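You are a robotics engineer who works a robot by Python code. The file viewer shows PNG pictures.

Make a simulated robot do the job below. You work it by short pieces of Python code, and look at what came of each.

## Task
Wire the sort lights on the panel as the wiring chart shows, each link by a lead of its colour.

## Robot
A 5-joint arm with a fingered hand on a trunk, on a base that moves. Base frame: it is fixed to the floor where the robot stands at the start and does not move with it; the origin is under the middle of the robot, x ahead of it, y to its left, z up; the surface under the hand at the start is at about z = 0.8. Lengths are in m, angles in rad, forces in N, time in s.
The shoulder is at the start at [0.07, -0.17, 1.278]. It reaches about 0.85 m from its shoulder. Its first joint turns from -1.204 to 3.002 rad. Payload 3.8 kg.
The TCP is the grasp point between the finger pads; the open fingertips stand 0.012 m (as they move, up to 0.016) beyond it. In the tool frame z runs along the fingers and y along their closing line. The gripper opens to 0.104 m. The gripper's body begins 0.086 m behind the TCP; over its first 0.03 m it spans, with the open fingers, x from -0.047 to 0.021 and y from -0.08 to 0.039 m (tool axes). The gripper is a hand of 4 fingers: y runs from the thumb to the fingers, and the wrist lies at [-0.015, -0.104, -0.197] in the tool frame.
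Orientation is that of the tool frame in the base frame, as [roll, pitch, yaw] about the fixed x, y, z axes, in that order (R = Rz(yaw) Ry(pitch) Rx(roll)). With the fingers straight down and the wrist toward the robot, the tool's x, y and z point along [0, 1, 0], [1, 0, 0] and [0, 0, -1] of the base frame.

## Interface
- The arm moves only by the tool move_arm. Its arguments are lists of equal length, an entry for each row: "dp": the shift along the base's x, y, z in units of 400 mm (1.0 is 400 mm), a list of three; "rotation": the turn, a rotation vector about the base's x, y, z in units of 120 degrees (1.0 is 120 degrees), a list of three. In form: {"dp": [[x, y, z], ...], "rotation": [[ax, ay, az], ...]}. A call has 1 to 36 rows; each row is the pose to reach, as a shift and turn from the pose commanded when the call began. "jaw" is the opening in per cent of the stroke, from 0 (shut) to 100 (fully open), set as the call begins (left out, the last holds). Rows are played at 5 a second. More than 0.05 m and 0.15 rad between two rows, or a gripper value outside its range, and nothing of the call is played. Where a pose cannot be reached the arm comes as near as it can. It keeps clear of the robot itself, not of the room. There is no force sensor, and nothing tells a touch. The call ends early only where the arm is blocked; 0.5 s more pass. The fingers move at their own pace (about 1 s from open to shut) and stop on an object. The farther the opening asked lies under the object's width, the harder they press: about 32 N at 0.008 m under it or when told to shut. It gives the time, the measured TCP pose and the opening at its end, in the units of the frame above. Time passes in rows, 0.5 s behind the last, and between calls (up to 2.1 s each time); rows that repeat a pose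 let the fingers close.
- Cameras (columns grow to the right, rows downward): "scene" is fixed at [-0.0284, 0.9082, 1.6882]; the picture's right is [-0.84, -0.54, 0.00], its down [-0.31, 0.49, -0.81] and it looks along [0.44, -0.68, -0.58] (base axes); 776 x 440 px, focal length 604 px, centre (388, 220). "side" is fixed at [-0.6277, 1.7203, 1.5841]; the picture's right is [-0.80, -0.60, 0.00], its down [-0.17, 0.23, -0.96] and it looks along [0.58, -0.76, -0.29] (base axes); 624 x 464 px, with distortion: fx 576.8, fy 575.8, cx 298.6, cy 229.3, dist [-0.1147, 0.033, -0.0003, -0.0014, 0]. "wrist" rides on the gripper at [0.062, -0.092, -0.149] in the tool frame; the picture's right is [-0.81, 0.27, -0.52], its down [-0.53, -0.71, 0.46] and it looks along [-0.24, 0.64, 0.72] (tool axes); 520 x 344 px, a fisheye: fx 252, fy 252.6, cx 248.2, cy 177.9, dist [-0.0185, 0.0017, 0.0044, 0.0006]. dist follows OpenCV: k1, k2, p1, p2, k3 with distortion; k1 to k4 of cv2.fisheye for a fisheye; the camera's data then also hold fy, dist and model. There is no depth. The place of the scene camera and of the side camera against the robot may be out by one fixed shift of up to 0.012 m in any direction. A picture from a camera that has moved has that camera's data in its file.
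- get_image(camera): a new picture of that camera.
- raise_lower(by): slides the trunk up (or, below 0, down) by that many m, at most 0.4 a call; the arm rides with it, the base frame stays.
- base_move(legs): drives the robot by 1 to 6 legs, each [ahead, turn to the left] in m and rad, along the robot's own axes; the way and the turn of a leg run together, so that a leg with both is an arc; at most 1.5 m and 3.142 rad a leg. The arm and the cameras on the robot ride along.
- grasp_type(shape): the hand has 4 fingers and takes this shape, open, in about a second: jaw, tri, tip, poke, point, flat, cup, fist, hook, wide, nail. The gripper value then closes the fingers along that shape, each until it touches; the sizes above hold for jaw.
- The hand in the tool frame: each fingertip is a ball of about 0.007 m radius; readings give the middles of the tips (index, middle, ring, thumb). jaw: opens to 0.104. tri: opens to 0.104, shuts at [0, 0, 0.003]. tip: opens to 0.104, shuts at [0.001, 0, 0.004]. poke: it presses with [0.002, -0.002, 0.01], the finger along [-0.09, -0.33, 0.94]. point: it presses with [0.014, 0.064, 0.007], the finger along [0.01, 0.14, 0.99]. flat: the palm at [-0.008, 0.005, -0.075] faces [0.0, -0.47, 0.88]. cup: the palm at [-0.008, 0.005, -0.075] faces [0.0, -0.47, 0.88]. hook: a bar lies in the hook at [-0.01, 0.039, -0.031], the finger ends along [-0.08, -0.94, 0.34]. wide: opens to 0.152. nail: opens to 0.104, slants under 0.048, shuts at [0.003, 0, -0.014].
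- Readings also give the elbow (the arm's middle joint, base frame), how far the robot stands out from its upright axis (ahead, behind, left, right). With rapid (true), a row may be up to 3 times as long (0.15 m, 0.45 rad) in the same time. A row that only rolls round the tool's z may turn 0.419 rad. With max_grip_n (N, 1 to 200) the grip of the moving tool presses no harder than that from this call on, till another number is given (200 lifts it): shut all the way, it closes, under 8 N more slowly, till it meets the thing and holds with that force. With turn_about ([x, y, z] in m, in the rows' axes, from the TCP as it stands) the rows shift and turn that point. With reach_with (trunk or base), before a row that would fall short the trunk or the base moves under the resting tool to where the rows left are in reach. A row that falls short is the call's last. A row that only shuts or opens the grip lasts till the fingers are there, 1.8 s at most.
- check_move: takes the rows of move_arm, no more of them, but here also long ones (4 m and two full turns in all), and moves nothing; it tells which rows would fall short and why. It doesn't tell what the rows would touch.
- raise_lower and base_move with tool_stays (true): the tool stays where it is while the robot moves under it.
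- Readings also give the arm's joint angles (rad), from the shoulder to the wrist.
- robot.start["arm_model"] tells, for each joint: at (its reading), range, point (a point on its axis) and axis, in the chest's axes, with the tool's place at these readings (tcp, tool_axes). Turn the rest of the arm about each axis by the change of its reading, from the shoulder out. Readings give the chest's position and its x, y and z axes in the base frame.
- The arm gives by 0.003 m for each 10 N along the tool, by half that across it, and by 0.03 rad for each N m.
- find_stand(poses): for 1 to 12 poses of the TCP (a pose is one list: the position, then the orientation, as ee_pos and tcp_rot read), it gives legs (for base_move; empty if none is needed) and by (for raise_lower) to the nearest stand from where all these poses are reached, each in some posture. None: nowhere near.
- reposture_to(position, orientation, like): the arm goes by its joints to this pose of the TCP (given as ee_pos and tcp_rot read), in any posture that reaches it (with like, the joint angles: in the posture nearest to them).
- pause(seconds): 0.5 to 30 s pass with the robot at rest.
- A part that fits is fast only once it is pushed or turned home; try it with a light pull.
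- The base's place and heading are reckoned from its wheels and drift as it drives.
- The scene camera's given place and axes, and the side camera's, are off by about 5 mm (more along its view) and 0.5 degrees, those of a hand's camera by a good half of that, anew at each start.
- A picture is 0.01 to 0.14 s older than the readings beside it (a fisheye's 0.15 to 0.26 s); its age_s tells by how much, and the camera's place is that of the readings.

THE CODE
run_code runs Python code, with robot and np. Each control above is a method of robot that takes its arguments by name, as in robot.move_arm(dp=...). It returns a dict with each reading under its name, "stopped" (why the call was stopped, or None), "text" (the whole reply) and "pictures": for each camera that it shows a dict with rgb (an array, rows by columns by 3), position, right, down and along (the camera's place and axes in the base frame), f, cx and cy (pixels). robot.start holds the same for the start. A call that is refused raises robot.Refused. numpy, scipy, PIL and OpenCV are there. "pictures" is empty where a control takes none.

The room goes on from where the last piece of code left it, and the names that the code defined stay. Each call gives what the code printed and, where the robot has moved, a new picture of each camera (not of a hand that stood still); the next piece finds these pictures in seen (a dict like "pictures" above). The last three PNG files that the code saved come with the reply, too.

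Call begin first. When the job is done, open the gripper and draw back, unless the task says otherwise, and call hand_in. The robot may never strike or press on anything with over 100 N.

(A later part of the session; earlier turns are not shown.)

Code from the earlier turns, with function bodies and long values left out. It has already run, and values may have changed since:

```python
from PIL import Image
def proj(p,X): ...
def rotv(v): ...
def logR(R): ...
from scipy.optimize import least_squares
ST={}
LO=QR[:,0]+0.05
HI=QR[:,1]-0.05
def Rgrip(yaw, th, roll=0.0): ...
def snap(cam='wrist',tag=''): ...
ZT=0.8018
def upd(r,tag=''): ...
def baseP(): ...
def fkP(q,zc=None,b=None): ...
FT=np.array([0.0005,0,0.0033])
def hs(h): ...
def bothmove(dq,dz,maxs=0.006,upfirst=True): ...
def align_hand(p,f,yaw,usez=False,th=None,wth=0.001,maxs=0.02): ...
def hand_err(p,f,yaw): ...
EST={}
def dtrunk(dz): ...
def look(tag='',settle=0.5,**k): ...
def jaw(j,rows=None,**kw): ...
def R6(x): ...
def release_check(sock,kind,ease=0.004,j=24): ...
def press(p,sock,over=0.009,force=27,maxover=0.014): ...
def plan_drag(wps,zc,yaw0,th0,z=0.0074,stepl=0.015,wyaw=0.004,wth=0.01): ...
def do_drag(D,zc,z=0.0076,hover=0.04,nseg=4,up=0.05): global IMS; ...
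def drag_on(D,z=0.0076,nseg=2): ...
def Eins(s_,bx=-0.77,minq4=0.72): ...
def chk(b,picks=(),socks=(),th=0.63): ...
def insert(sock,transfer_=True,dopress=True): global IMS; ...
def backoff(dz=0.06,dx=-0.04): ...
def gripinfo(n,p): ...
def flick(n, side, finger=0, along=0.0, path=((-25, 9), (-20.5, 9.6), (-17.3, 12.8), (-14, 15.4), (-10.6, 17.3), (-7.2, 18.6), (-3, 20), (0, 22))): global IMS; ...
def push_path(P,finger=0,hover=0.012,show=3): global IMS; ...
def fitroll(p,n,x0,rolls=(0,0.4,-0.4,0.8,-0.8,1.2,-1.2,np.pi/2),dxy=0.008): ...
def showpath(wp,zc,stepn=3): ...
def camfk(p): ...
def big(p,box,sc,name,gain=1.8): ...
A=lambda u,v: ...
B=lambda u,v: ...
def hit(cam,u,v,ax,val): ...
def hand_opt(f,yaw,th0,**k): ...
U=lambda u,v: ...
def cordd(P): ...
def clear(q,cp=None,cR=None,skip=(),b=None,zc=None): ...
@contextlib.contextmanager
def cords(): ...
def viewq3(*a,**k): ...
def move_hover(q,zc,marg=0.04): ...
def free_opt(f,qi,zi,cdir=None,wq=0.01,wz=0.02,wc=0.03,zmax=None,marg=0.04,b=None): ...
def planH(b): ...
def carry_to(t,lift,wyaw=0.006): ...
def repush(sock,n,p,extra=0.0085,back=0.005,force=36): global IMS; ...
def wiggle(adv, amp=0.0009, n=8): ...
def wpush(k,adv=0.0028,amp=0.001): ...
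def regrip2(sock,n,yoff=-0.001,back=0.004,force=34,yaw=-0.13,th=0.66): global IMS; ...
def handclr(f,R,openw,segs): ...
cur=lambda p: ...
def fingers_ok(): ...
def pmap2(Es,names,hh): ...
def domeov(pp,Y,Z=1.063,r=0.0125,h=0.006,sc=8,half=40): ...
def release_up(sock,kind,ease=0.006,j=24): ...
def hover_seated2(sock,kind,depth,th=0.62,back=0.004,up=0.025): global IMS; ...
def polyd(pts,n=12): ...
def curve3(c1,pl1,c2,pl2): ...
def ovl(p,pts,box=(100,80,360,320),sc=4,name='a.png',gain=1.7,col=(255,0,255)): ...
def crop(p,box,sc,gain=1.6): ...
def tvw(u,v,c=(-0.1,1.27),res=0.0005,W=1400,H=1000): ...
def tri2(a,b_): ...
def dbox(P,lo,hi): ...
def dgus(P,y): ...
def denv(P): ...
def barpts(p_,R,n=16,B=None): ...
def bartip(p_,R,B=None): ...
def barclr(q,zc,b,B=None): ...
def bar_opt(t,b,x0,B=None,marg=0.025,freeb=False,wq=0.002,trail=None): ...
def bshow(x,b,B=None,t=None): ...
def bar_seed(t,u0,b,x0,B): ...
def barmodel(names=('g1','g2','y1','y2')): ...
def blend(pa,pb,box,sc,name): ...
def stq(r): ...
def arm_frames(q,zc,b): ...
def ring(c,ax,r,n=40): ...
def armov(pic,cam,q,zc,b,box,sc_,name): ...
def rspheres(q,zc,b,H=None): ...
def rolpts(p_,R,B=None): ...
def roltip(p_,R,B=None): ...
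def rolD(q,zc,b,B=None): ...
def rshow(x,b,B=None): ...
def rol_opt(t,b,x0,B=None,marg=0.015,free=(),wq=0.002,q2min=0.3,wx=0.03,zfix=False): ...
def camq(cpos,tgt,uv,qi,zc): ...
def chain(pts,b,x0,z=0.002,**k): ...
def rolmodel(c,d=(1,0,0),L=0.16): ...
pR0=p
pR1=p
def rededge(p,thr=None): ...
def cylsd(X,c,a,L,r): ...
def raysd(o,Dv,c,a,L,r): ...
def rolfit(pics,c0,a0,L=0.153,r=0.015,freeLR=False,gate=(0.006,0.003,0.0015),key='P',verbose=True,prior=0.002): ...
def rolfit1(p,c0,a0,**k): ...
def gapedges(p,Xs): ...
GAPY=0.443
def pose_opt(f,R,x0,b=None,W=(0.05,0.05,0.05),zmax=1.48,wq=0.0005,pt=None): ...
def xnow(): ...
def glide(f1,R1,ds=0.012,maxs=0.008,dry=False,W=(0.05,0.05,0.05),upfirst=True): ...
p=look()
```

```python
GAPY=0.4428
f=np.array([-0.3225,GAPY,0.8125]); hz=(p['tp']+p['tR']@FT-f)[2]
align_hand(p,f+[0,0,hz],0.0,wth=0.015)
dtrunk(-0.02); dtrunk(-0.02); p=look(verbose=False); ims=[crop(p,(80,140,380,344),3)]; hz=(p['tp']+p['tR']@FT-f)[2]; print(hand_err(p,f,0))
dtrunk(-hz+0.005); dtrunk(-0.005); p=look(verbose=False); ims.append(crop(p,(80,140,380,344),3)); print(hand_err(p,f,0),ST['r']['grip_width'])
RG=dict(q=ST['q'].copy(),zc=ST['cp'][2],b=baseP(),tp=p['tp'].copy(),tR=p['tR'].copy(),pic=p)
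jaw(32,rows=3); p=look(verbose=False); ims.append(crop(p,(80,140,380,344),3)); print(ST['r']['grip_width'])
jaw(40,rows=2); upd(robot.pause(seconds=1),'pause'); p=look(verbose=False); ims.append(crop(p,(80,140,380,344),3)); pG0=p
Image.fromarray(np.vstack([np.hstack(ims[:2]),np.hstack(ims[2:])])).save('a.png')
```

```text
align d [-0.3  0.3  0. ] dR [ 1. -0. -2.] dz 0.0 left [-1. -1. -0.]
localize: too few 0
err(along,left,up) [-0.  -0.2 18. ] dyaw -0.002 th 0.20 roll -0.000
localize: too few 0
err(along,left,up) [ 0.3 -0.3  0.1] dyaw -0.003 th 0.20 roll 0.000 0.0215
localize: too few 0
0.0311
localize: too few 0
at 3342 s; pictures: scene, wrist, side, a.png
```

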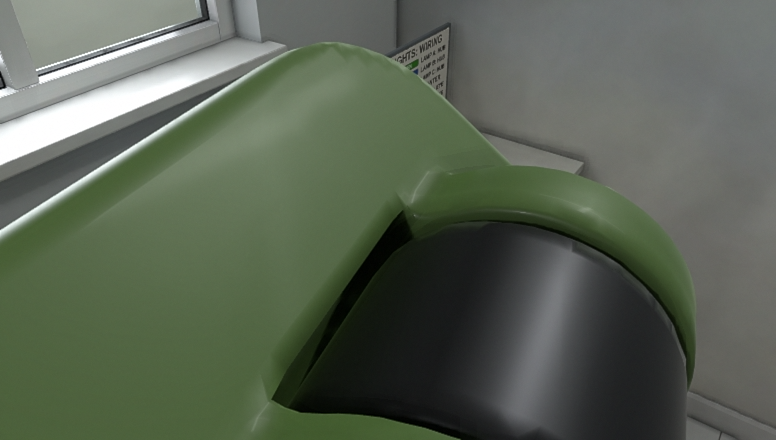

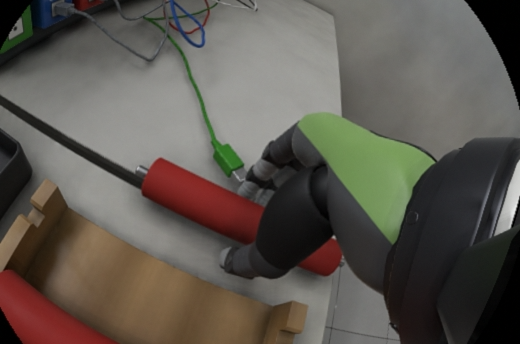

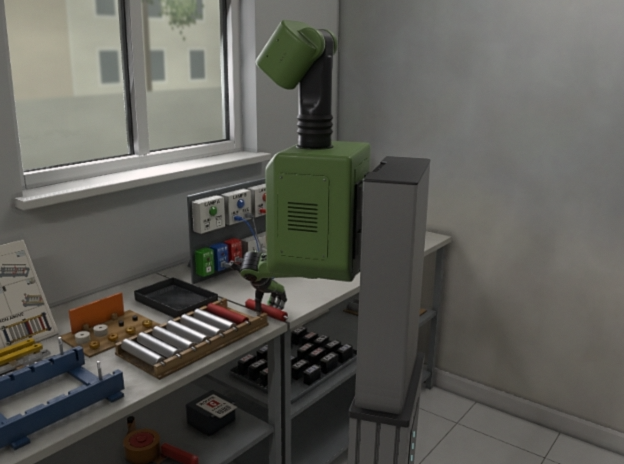

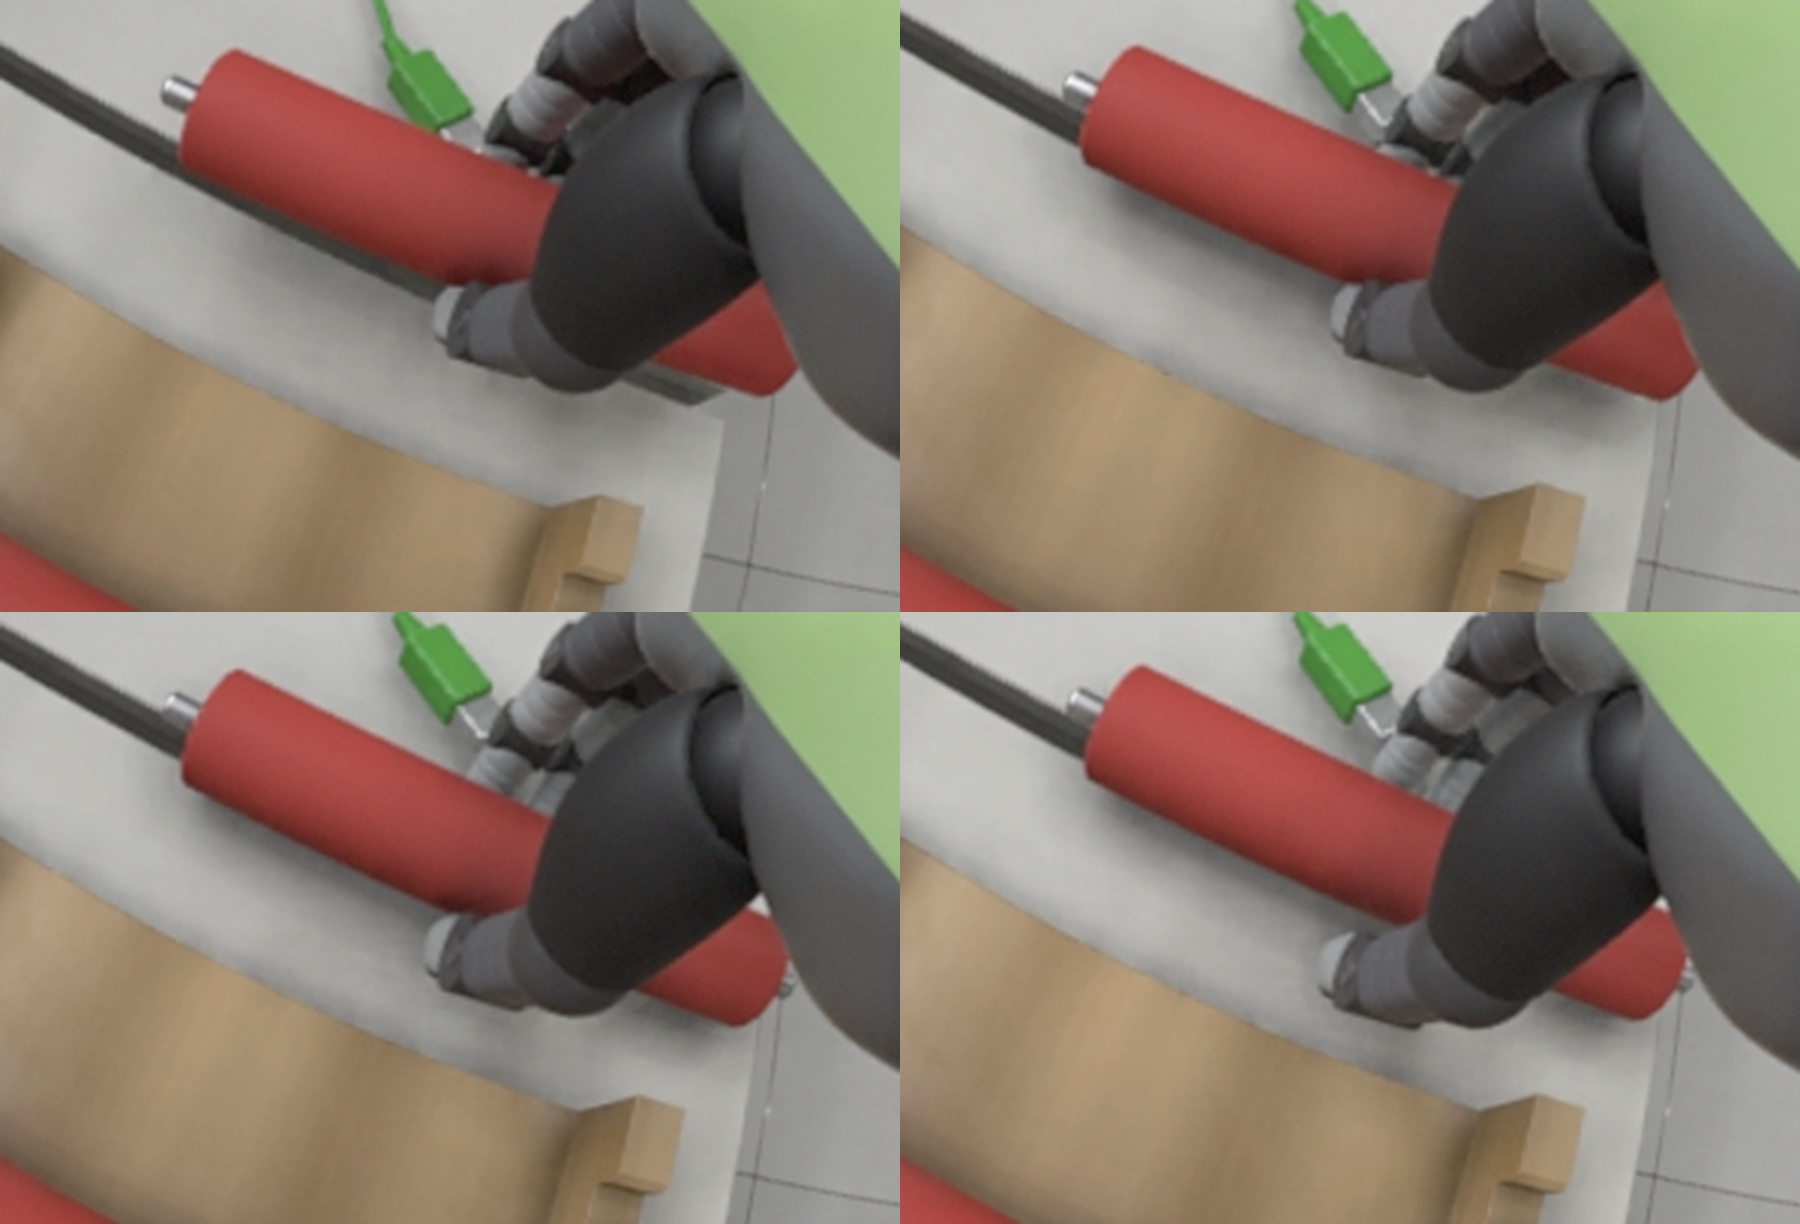

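```python
def axleuv(p,box):
    x0,y0,x1,y1=box; im=p['rgb'][y0:y1,x0:x1].astype(float); rd=np.clip((im[...,0]-0.5*(im[...,1]+im[...,2]))/(im[...,0]+15)-0.15,0,0.3)
    yy,xx=np.mgrid[y0:y1,x0:x1]; return np.array([(rd*xx).sum(),(rd*yy).sum()])/rd.sum()
print(axleuv(p,(130,145,210,225)))
for i in range(3):
    upd(robot.pause(seconds=1.0),'pause'); p=look(verbose=False); print(axleuv(p,(130,145,210,225)),ST['r']['grip_width'])
o=rolfit([p],[-0.325,GAPY,0.816],[1,0,0],L=0.1545,r=0.0158,gate=(0.003,0.0015),prior=0.02)
ovl(p,rolmodel([-0.325,GAPY,0.816],L=0.153),box=(80,140,380,344),sc=5,name='a.png')
```

```text
[177.8164 190.5009]
localize: too few 0
[177.8195 190.4715] 0.0406
localize: too few 0
[177.8195 190.4665] 0.0406
localize: too few 0
[177.8226 190.4707] 0.0406
roller c [-0.3238  0.4401  0.8142] a [ 0.999 -0.018 -0.037] L 0.1545 r 0.0158 n [216] med 0.11 mm
at 3347 s; pictures: scene, wrist, side, a.png
```

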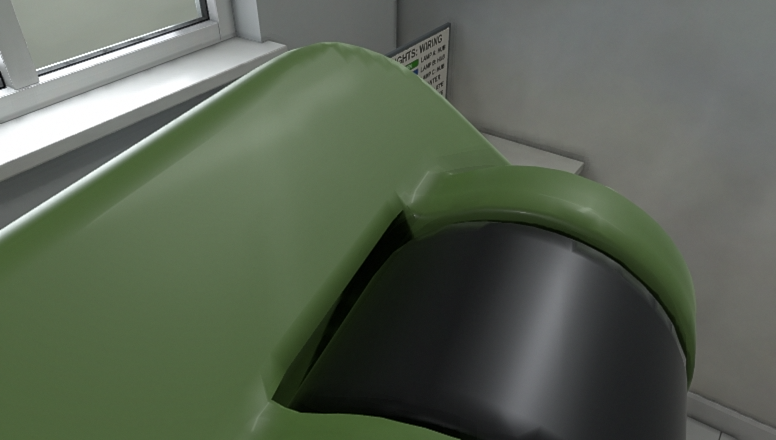

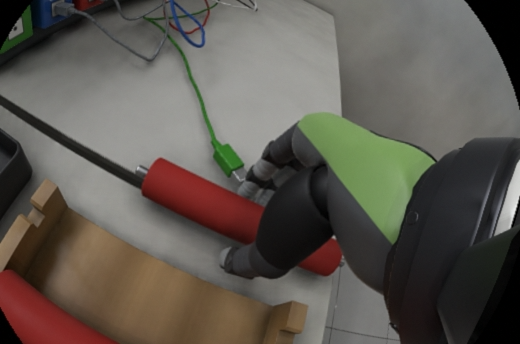

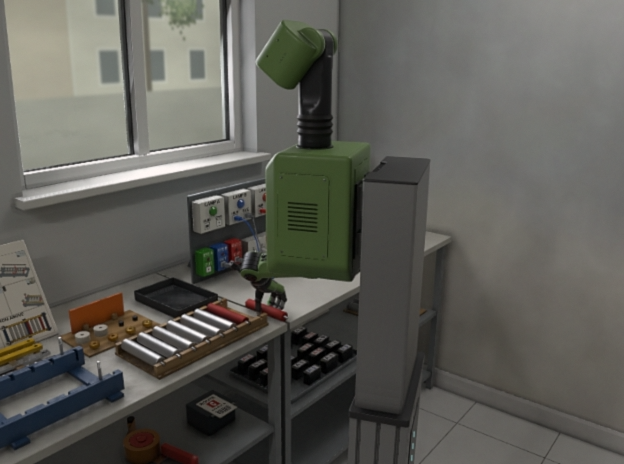

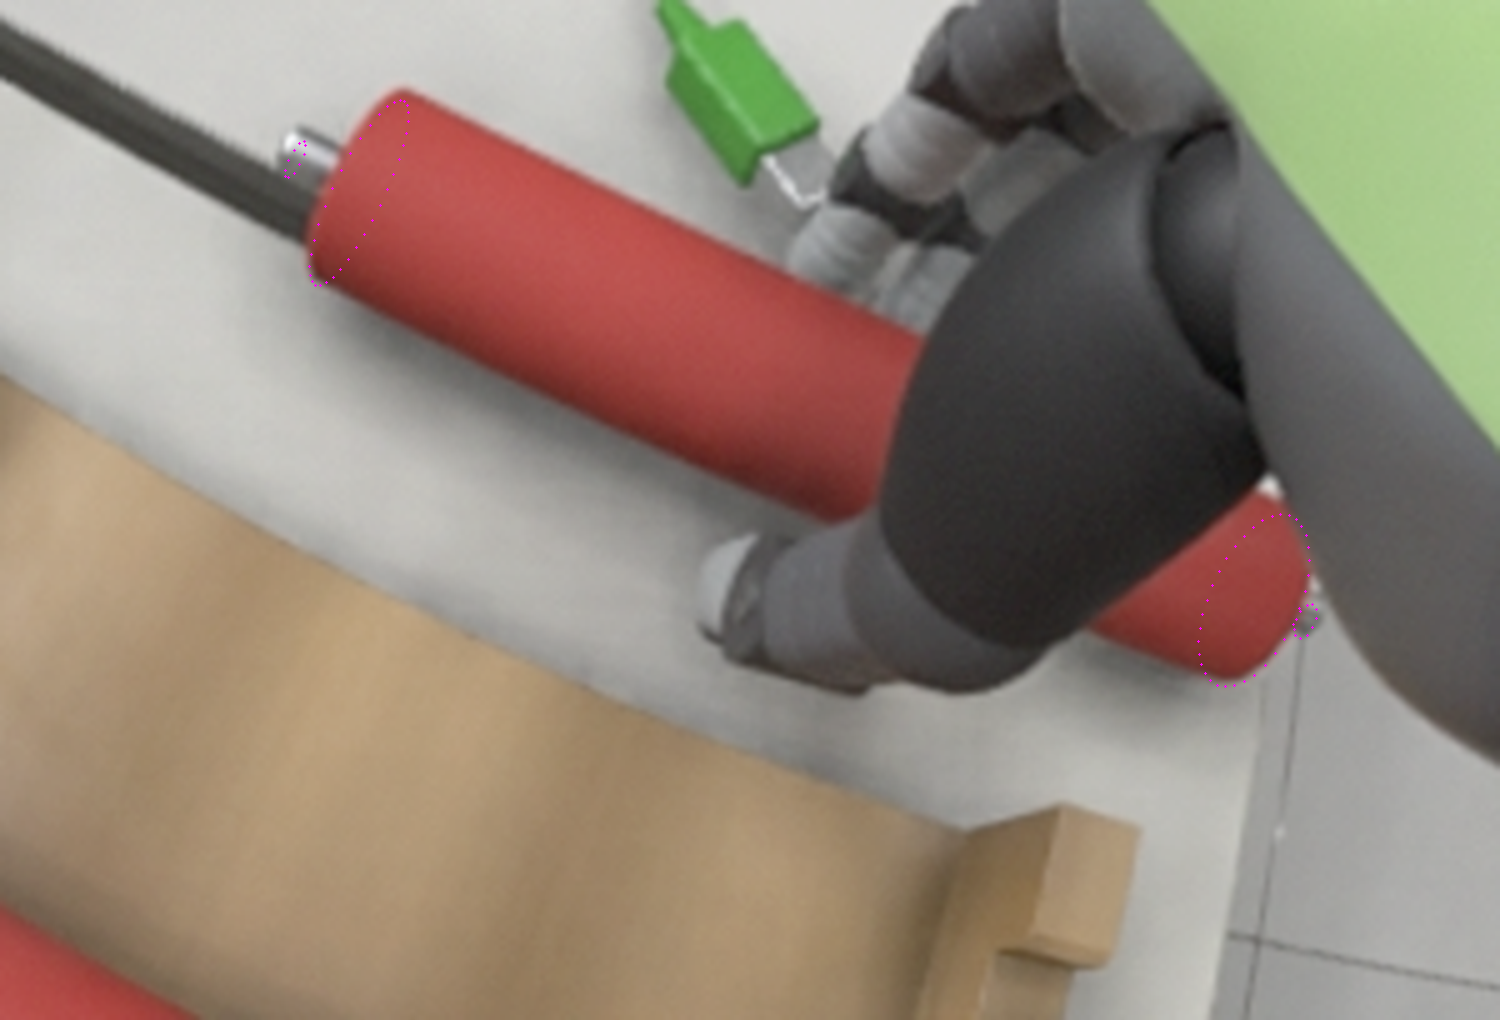

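```python
dtrunk(0.03); p=look(verbose=False); pG1=p; dtrunk(0.045); p=look(); pG2=p
upd(robot.grasp_type(shape='tri'),'shape'); print(ST['r']['fingertips']); jaw(29,rows=4); print('tri',ST['r']['grip_width'],ST['r']['fingertips']); p=look(); a=crop(p,(80,100,380,344),3)
upd(robot.grasp_type(shape='tip'),'shape'); print(ST['r']['fingertips']); jaw(29,rows=4); print('tip',ST['r']['grip_width'],ST['r']['fingertips']); p=look(); pG3=p
b=ovl(p,rolmodel([-0.325,0.442,0.816],L=0.153),box=(80,100,380,344),sc=3,name=None); Image.fromarray(np.hstack([a,b])).save('a.png')
o=rolfit([pG0,pG1,pG2,pG3],[-0.325,GAPY,0.816],[1,0,0],L=0.1545,r=0.0158,gate=(0.003,0.0015),prior=0.02,freeLR=True)
```

```text
localize: too few 1
loc n=6 med=0.05 max=0.08 dcam [-0.7  0.8  0.4] seg [-0.8314 -0.034  -0.0589]
[[0.0089, 0.0584, 0.0026], [-0.0094, 0.058, 0.0036], [-0.0247, -0.0075, -0.0521], [0.0001, -0.0592, 0.0007]]
tri 0.0294 [[0.0086, 0.0218, 0.0038], [-0.0091, 0.0222, 0.0024], [-0.0249, -0.0074, -0.0553], [-0.0005, -0.0229, 0.0026]]
loc n=6 med=0.05 max=0.08 dcam [-0.5  0.5  0.3] seg [-0.8316 -0.0338 -0.059 ]
[[0.0015, 0.0581, 0.0027], [-0.0083, -0.0026, -0.0432], [-0.0249, -0.0074, -0.0553], [0.0, -0.0585, 0.0025]]
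tip 0.03 [[0.0004, 0.0222, 0.0041], [-0.0086, -0.0035, -0.0461], [-0.0249, -0.0074, -0.0553], [0.0002, -0.0231, 0.0029]]
loc n=6 med=0.06 max=0.07 dcam [-0.4  0.3  0.3] seg [-0.8318 -0.0336 -0.0592]
roller c [-0.3231  0.4446  0.8217] a [ 1.    -0.011 -0.02 ] L 0.1494 r 0.0150 n [215, 185, 169, 184] med 0.17 mm
at 3357 s; pictures: scene, wrist, side, a.png
```

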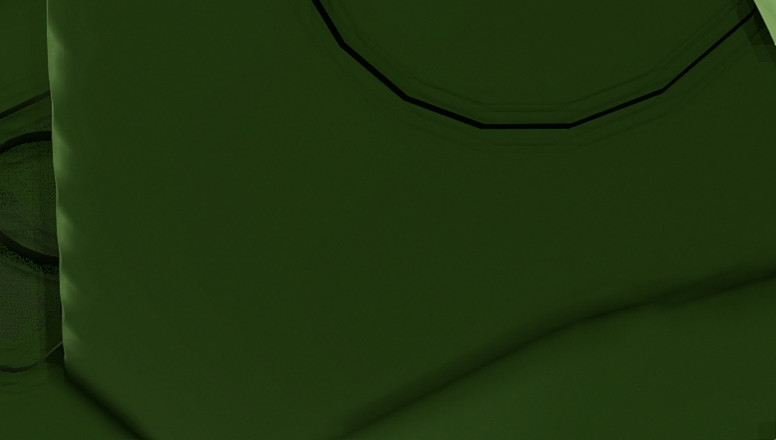

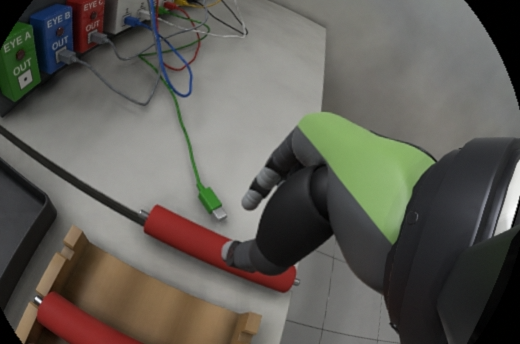

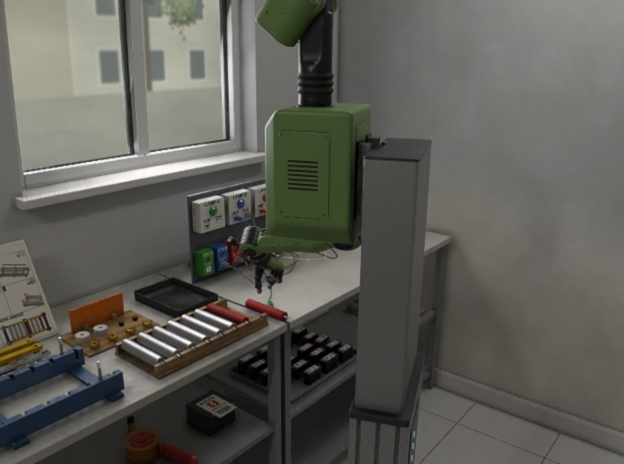

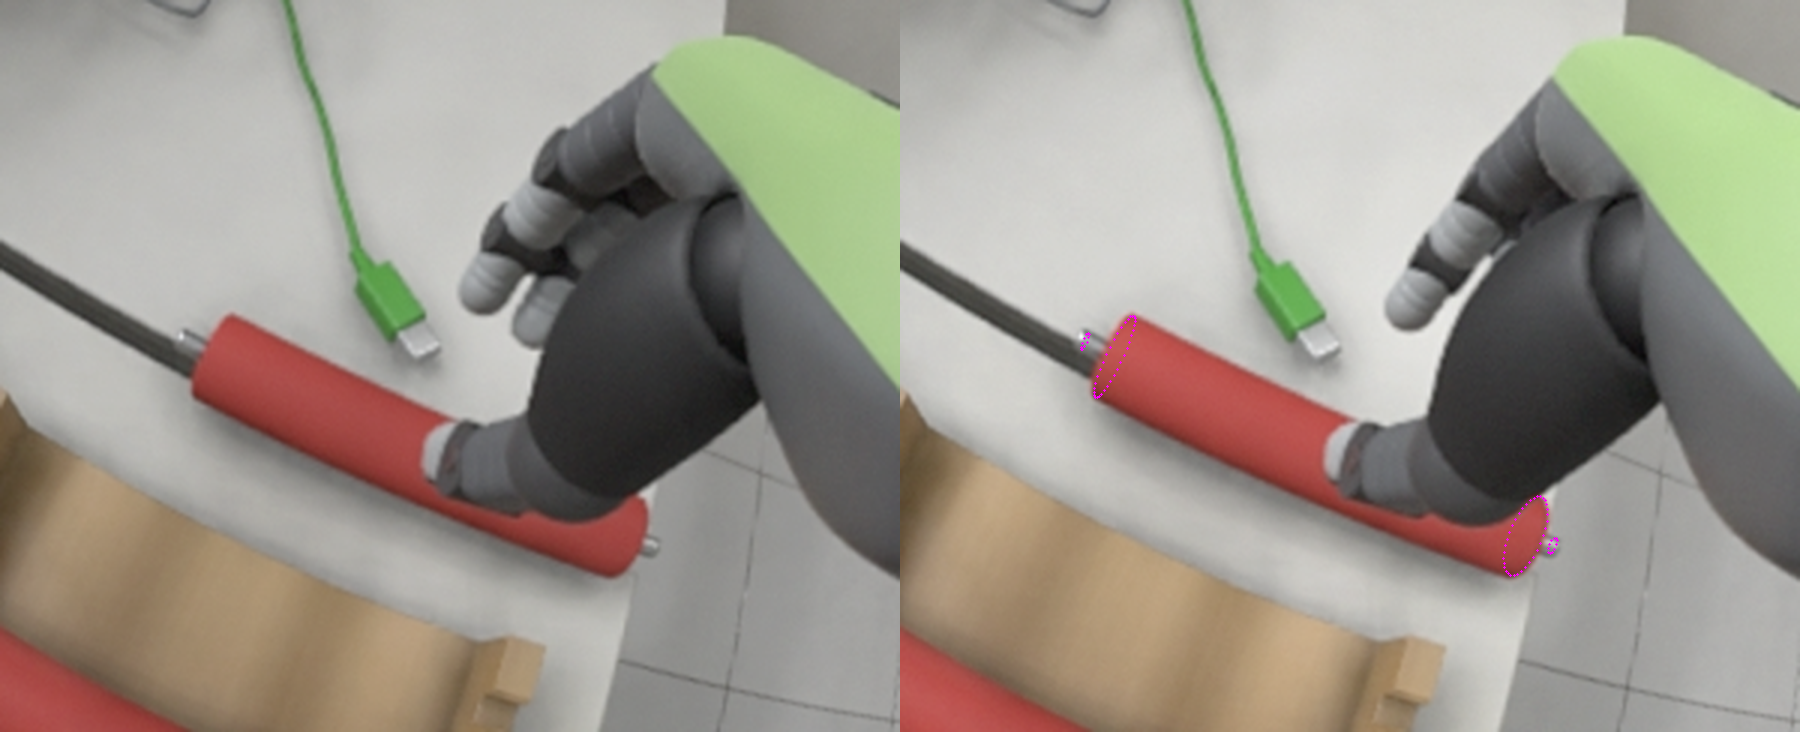

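```python
jaw(38,rows=2)
dtrunk(-0.025)
fN=np.array([-0.3900,0.4420,0.8162])
glide(fN+[0,0,0.05],Rgrip(0,0.21)); p=look(); print(hand_err(p,fN,0)); pG4=p
a=ovl(p,rolmodel([-0.325,0.442,0.816],L=0.153),box=(40,100,340,344),sc=3,name=None)
hz=(p['tp']+p['tR']@FT-fN)[2]; align_hand(p,fN+[0,0,hz],0.0,wth=0.015); dtrunk(-hz+0.018); p=look(); print(hand_err(p,fN,0))
b=ovl(p,rolmodel([-0.325,0.442,0.816],L=0.153),box=(40,100,340,344),sc=3,name=None); Image.fromarray(np.hstack([a,b])).save('a.png')
```

```text
localize: too few 1
err(along,left,up) [-1.2 -0.9 50.8] dyaw -0.000 th 0.21 roll 0.001
  align d [1.2 0.9 0. ] dR [-0. -0.  1.] dz 0.0 left [ 1.  3. -0.]
localize: too few 0
err(along,left,up) [ 0.1  0.2 18. ] dyaw 0.000 th 0.21 roll 0.001
at 3369 s; pictures: scene, wrist, side, a.png
```

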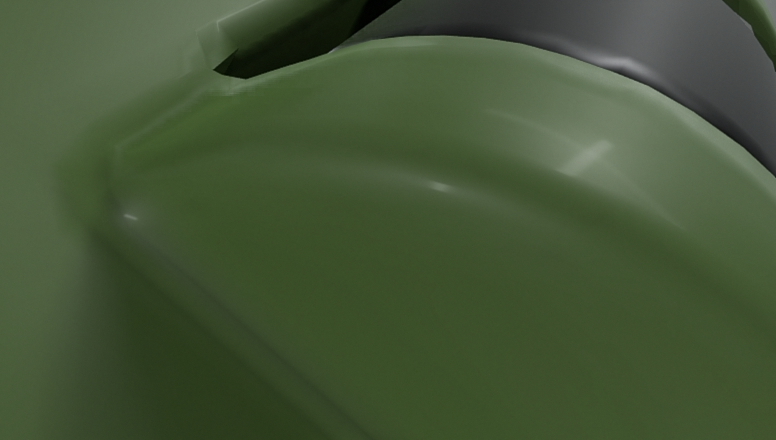

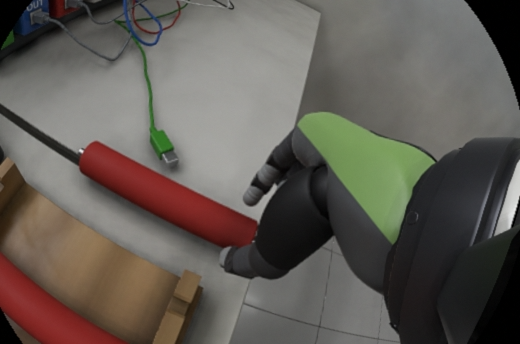

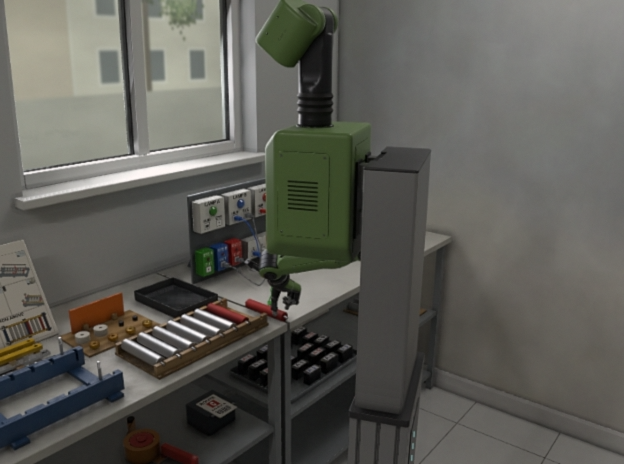

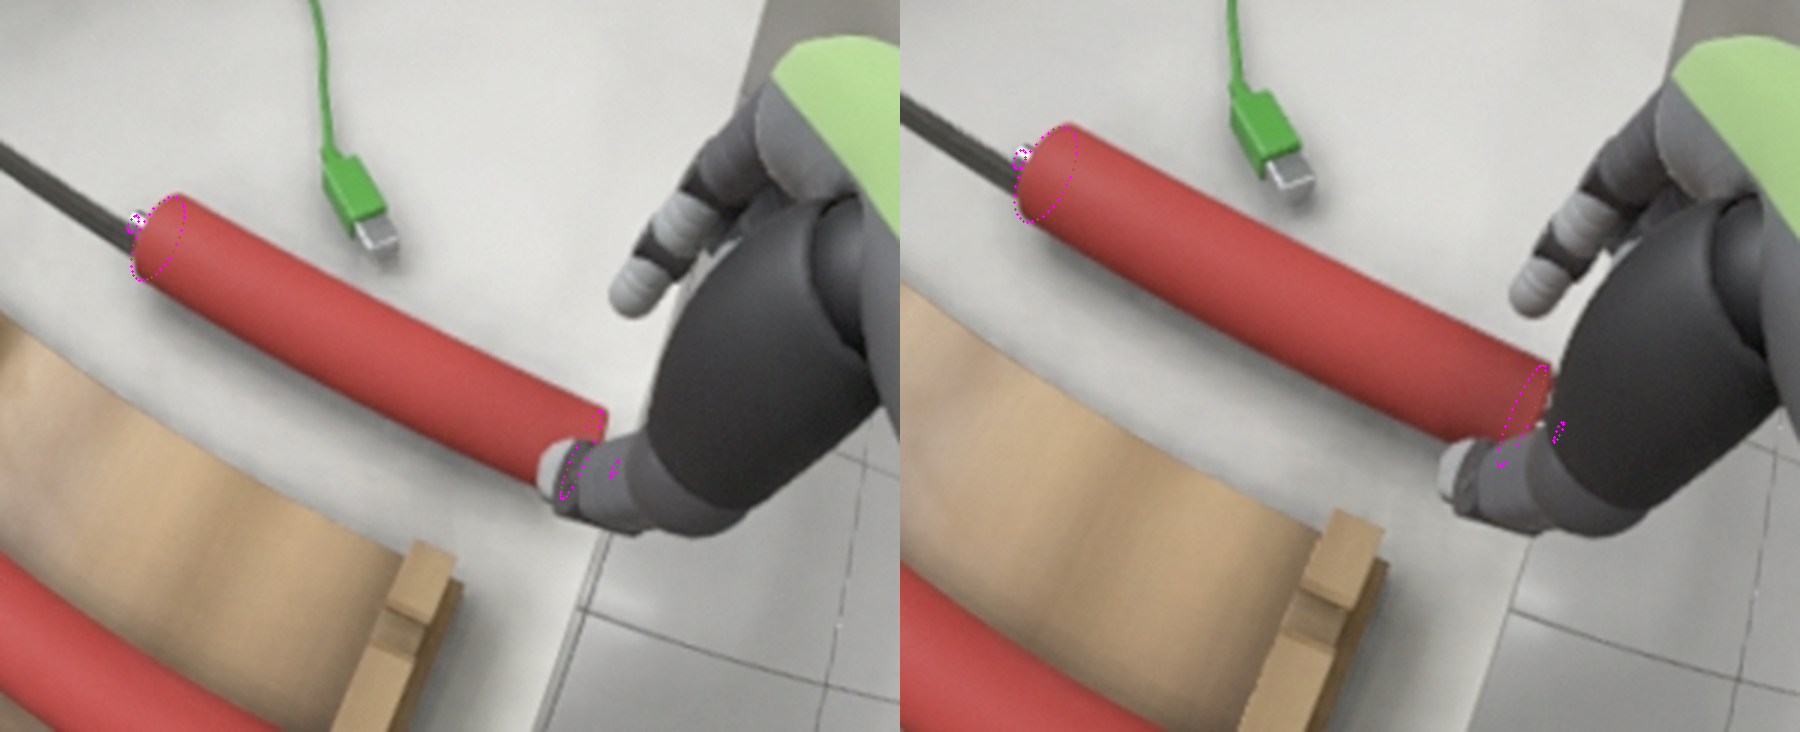

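```python
fN=np.array([-0.3925,0.4420,0.8162])
hz=(p['tp']+p['tR']@FT-fN)[2]; align_hand(p,fN+[0,0,hz],0.0,wth=0.015); dtrunk(-hz); p=look(verbose=False); print(hand_err(p,fN,0))
BX=(40,100,340,344)
ims=[crop(p,BX,3)]
def tips(p):
    T=np.array(ST['r']['fingertips']); return 'w %.4f idx %s th %s f %s'%(ST['r']['grip_width'],T[0],T[3],(p['tp']+p['tR']@FT).round(4))
jaw(0,rows=7,max_grip_n=10); p=look(verbose=False); ims.append(crop(p,BX,3)); print(tips(p)); pN0=p; RN=dict(x=xnow(),b=baseP(),pic=p)
for dz in (0.006,0.010):
    dtrunk(dz); p=look(verbose=False); ims.append(crop(p,BX,3)); print(tips(p))
Image.fromarray(np.vstack([np.hstack(ims[:2]),np.hstack(ims[2:])])).save('a.png')
```

```text
align d [-2.6 -0.2  0. ] dR [-1. -0. -0.] dz 0.0 left [ 0.  1. -0.]
localize: too few 0
err(along,left,up) [ 0.3  0.1 -0. ] dyaw -0.000 th 0.21 roll 0.001
localize: too few 0
w 0.0275 idx [-0.0002  0.0208  0.0045] th [ 0.0001 -0.0218  0.0029] f [-0.3922  0.4421  0.8162]
localize: too few 0
w 0.0276 idx [-0.0002  0.0208  0.0045] th [ 0.0001 -0.0218  0.0029] f [-0.392   0.4421  0.8222]
localize: too few 0
w 0.0276 idx [-0.0002  0.0208  0.0045] th [ 0.0001 -0.0218  0.0029] f [-0.392   0.4421  0.8323]
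at 3376 s; pictures: scene, wrist, side, a.png
```

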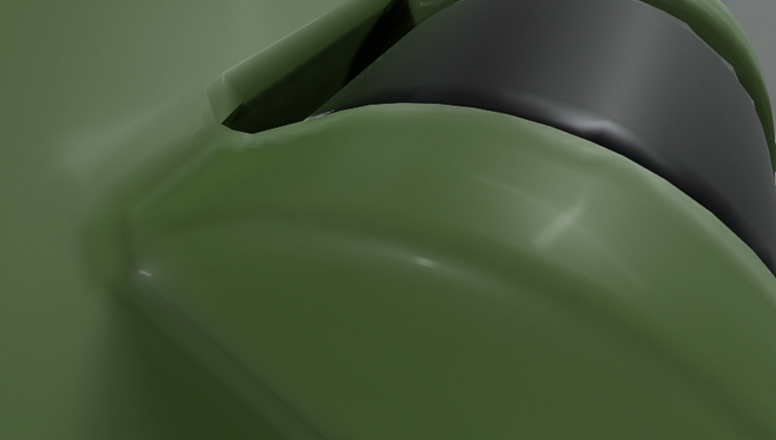

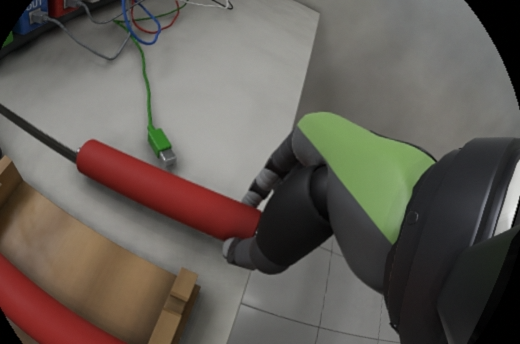

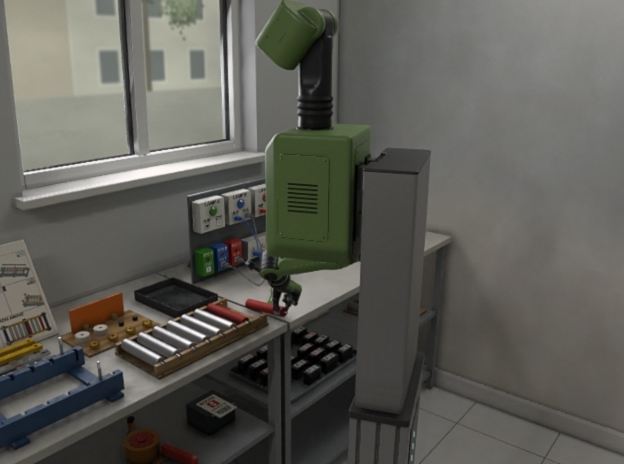

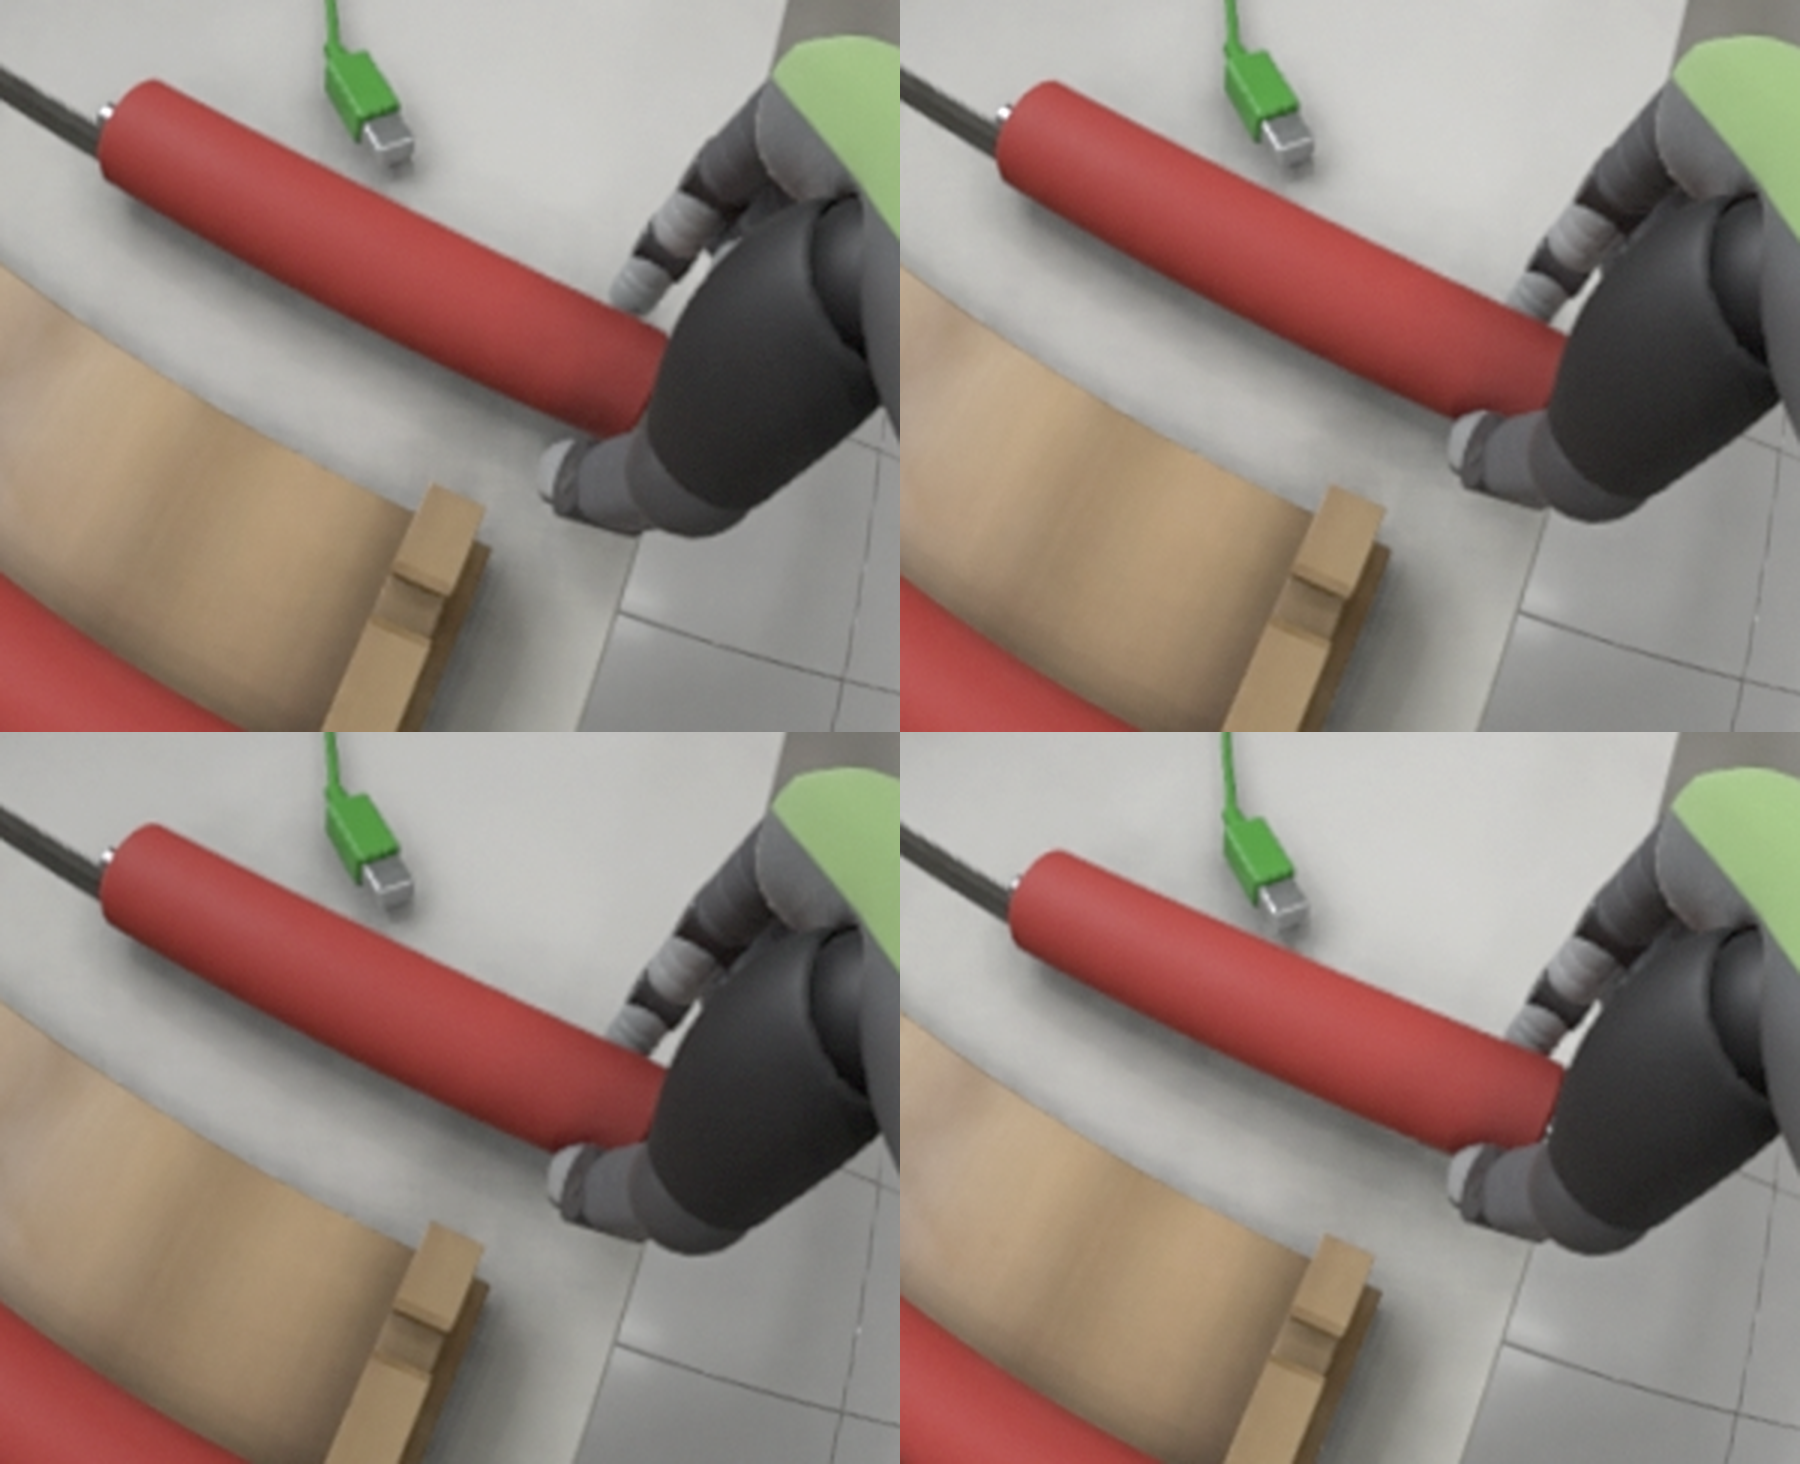

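```python
PIV=np.array([-0.2485,0.4420,ZT])
def farc(al,r=0.1437,h=0.0144): return PIV+np.array([-r*np.cos(al)+h*np.sin(al),0,r*np.sin(al)+h*np.cos(al)])
def arcto(al,th,lift=0.,**k):
    glide(farc(al)+[0,0,lift],Rgrip(0,th),ds=0.012,maxs=0.008,**k); p=look(verbose=False); print('al %.2f'%al,tips(p),'zc %.3f'%ST['cp'][2])
    if ST['r']['grip_width']<0.0255: raise Exception('slipping')
    return p
ims=[]
for al in (0.25,0.38,0.52,0.65):
    p=arcto(al,0.21); ims.append(crop(p,BX,3))
Image.fromarray(np.vstack([np.hstack(ims[:2]),np.hstack(ims[2:])])).save('a.png')
s=snap('side'); Image.fromarray(crop(s,(200,230,340,350),8)).save('b.png')
```

```text
localize: too few 0
al 0.25 w 0.0266 idx [0.0002 0.0197 0.0039] th [-0.0009 -0.0209  0.0022] f [-0.3839  0.4424  0.8529] zc 1.402
localize: too few 2
al 0.38 w 0.0266 idx [0.0002 0.0197 0.0039] th [-0.0016 -0.0216  0.0031] f [-0.3772  0.4417  0.8675] zc 1.415
al 0.52 w 0.0270 idx [0.0002 0.0197 0.0039] th [-0.0016 -0.0216  0.0031] f [-0.3642  0.4445  0.8875] zc 1.433
al 0.65 w 0.0266 idx [0.0002 0.0197 0.0039] th [-0.0007 -0.0214  0.0029] f [-0.3546  0.4421  0.9019] zc 1.444
at 3392 s; pictures: scene, wrist, side, a.png, b.png
```

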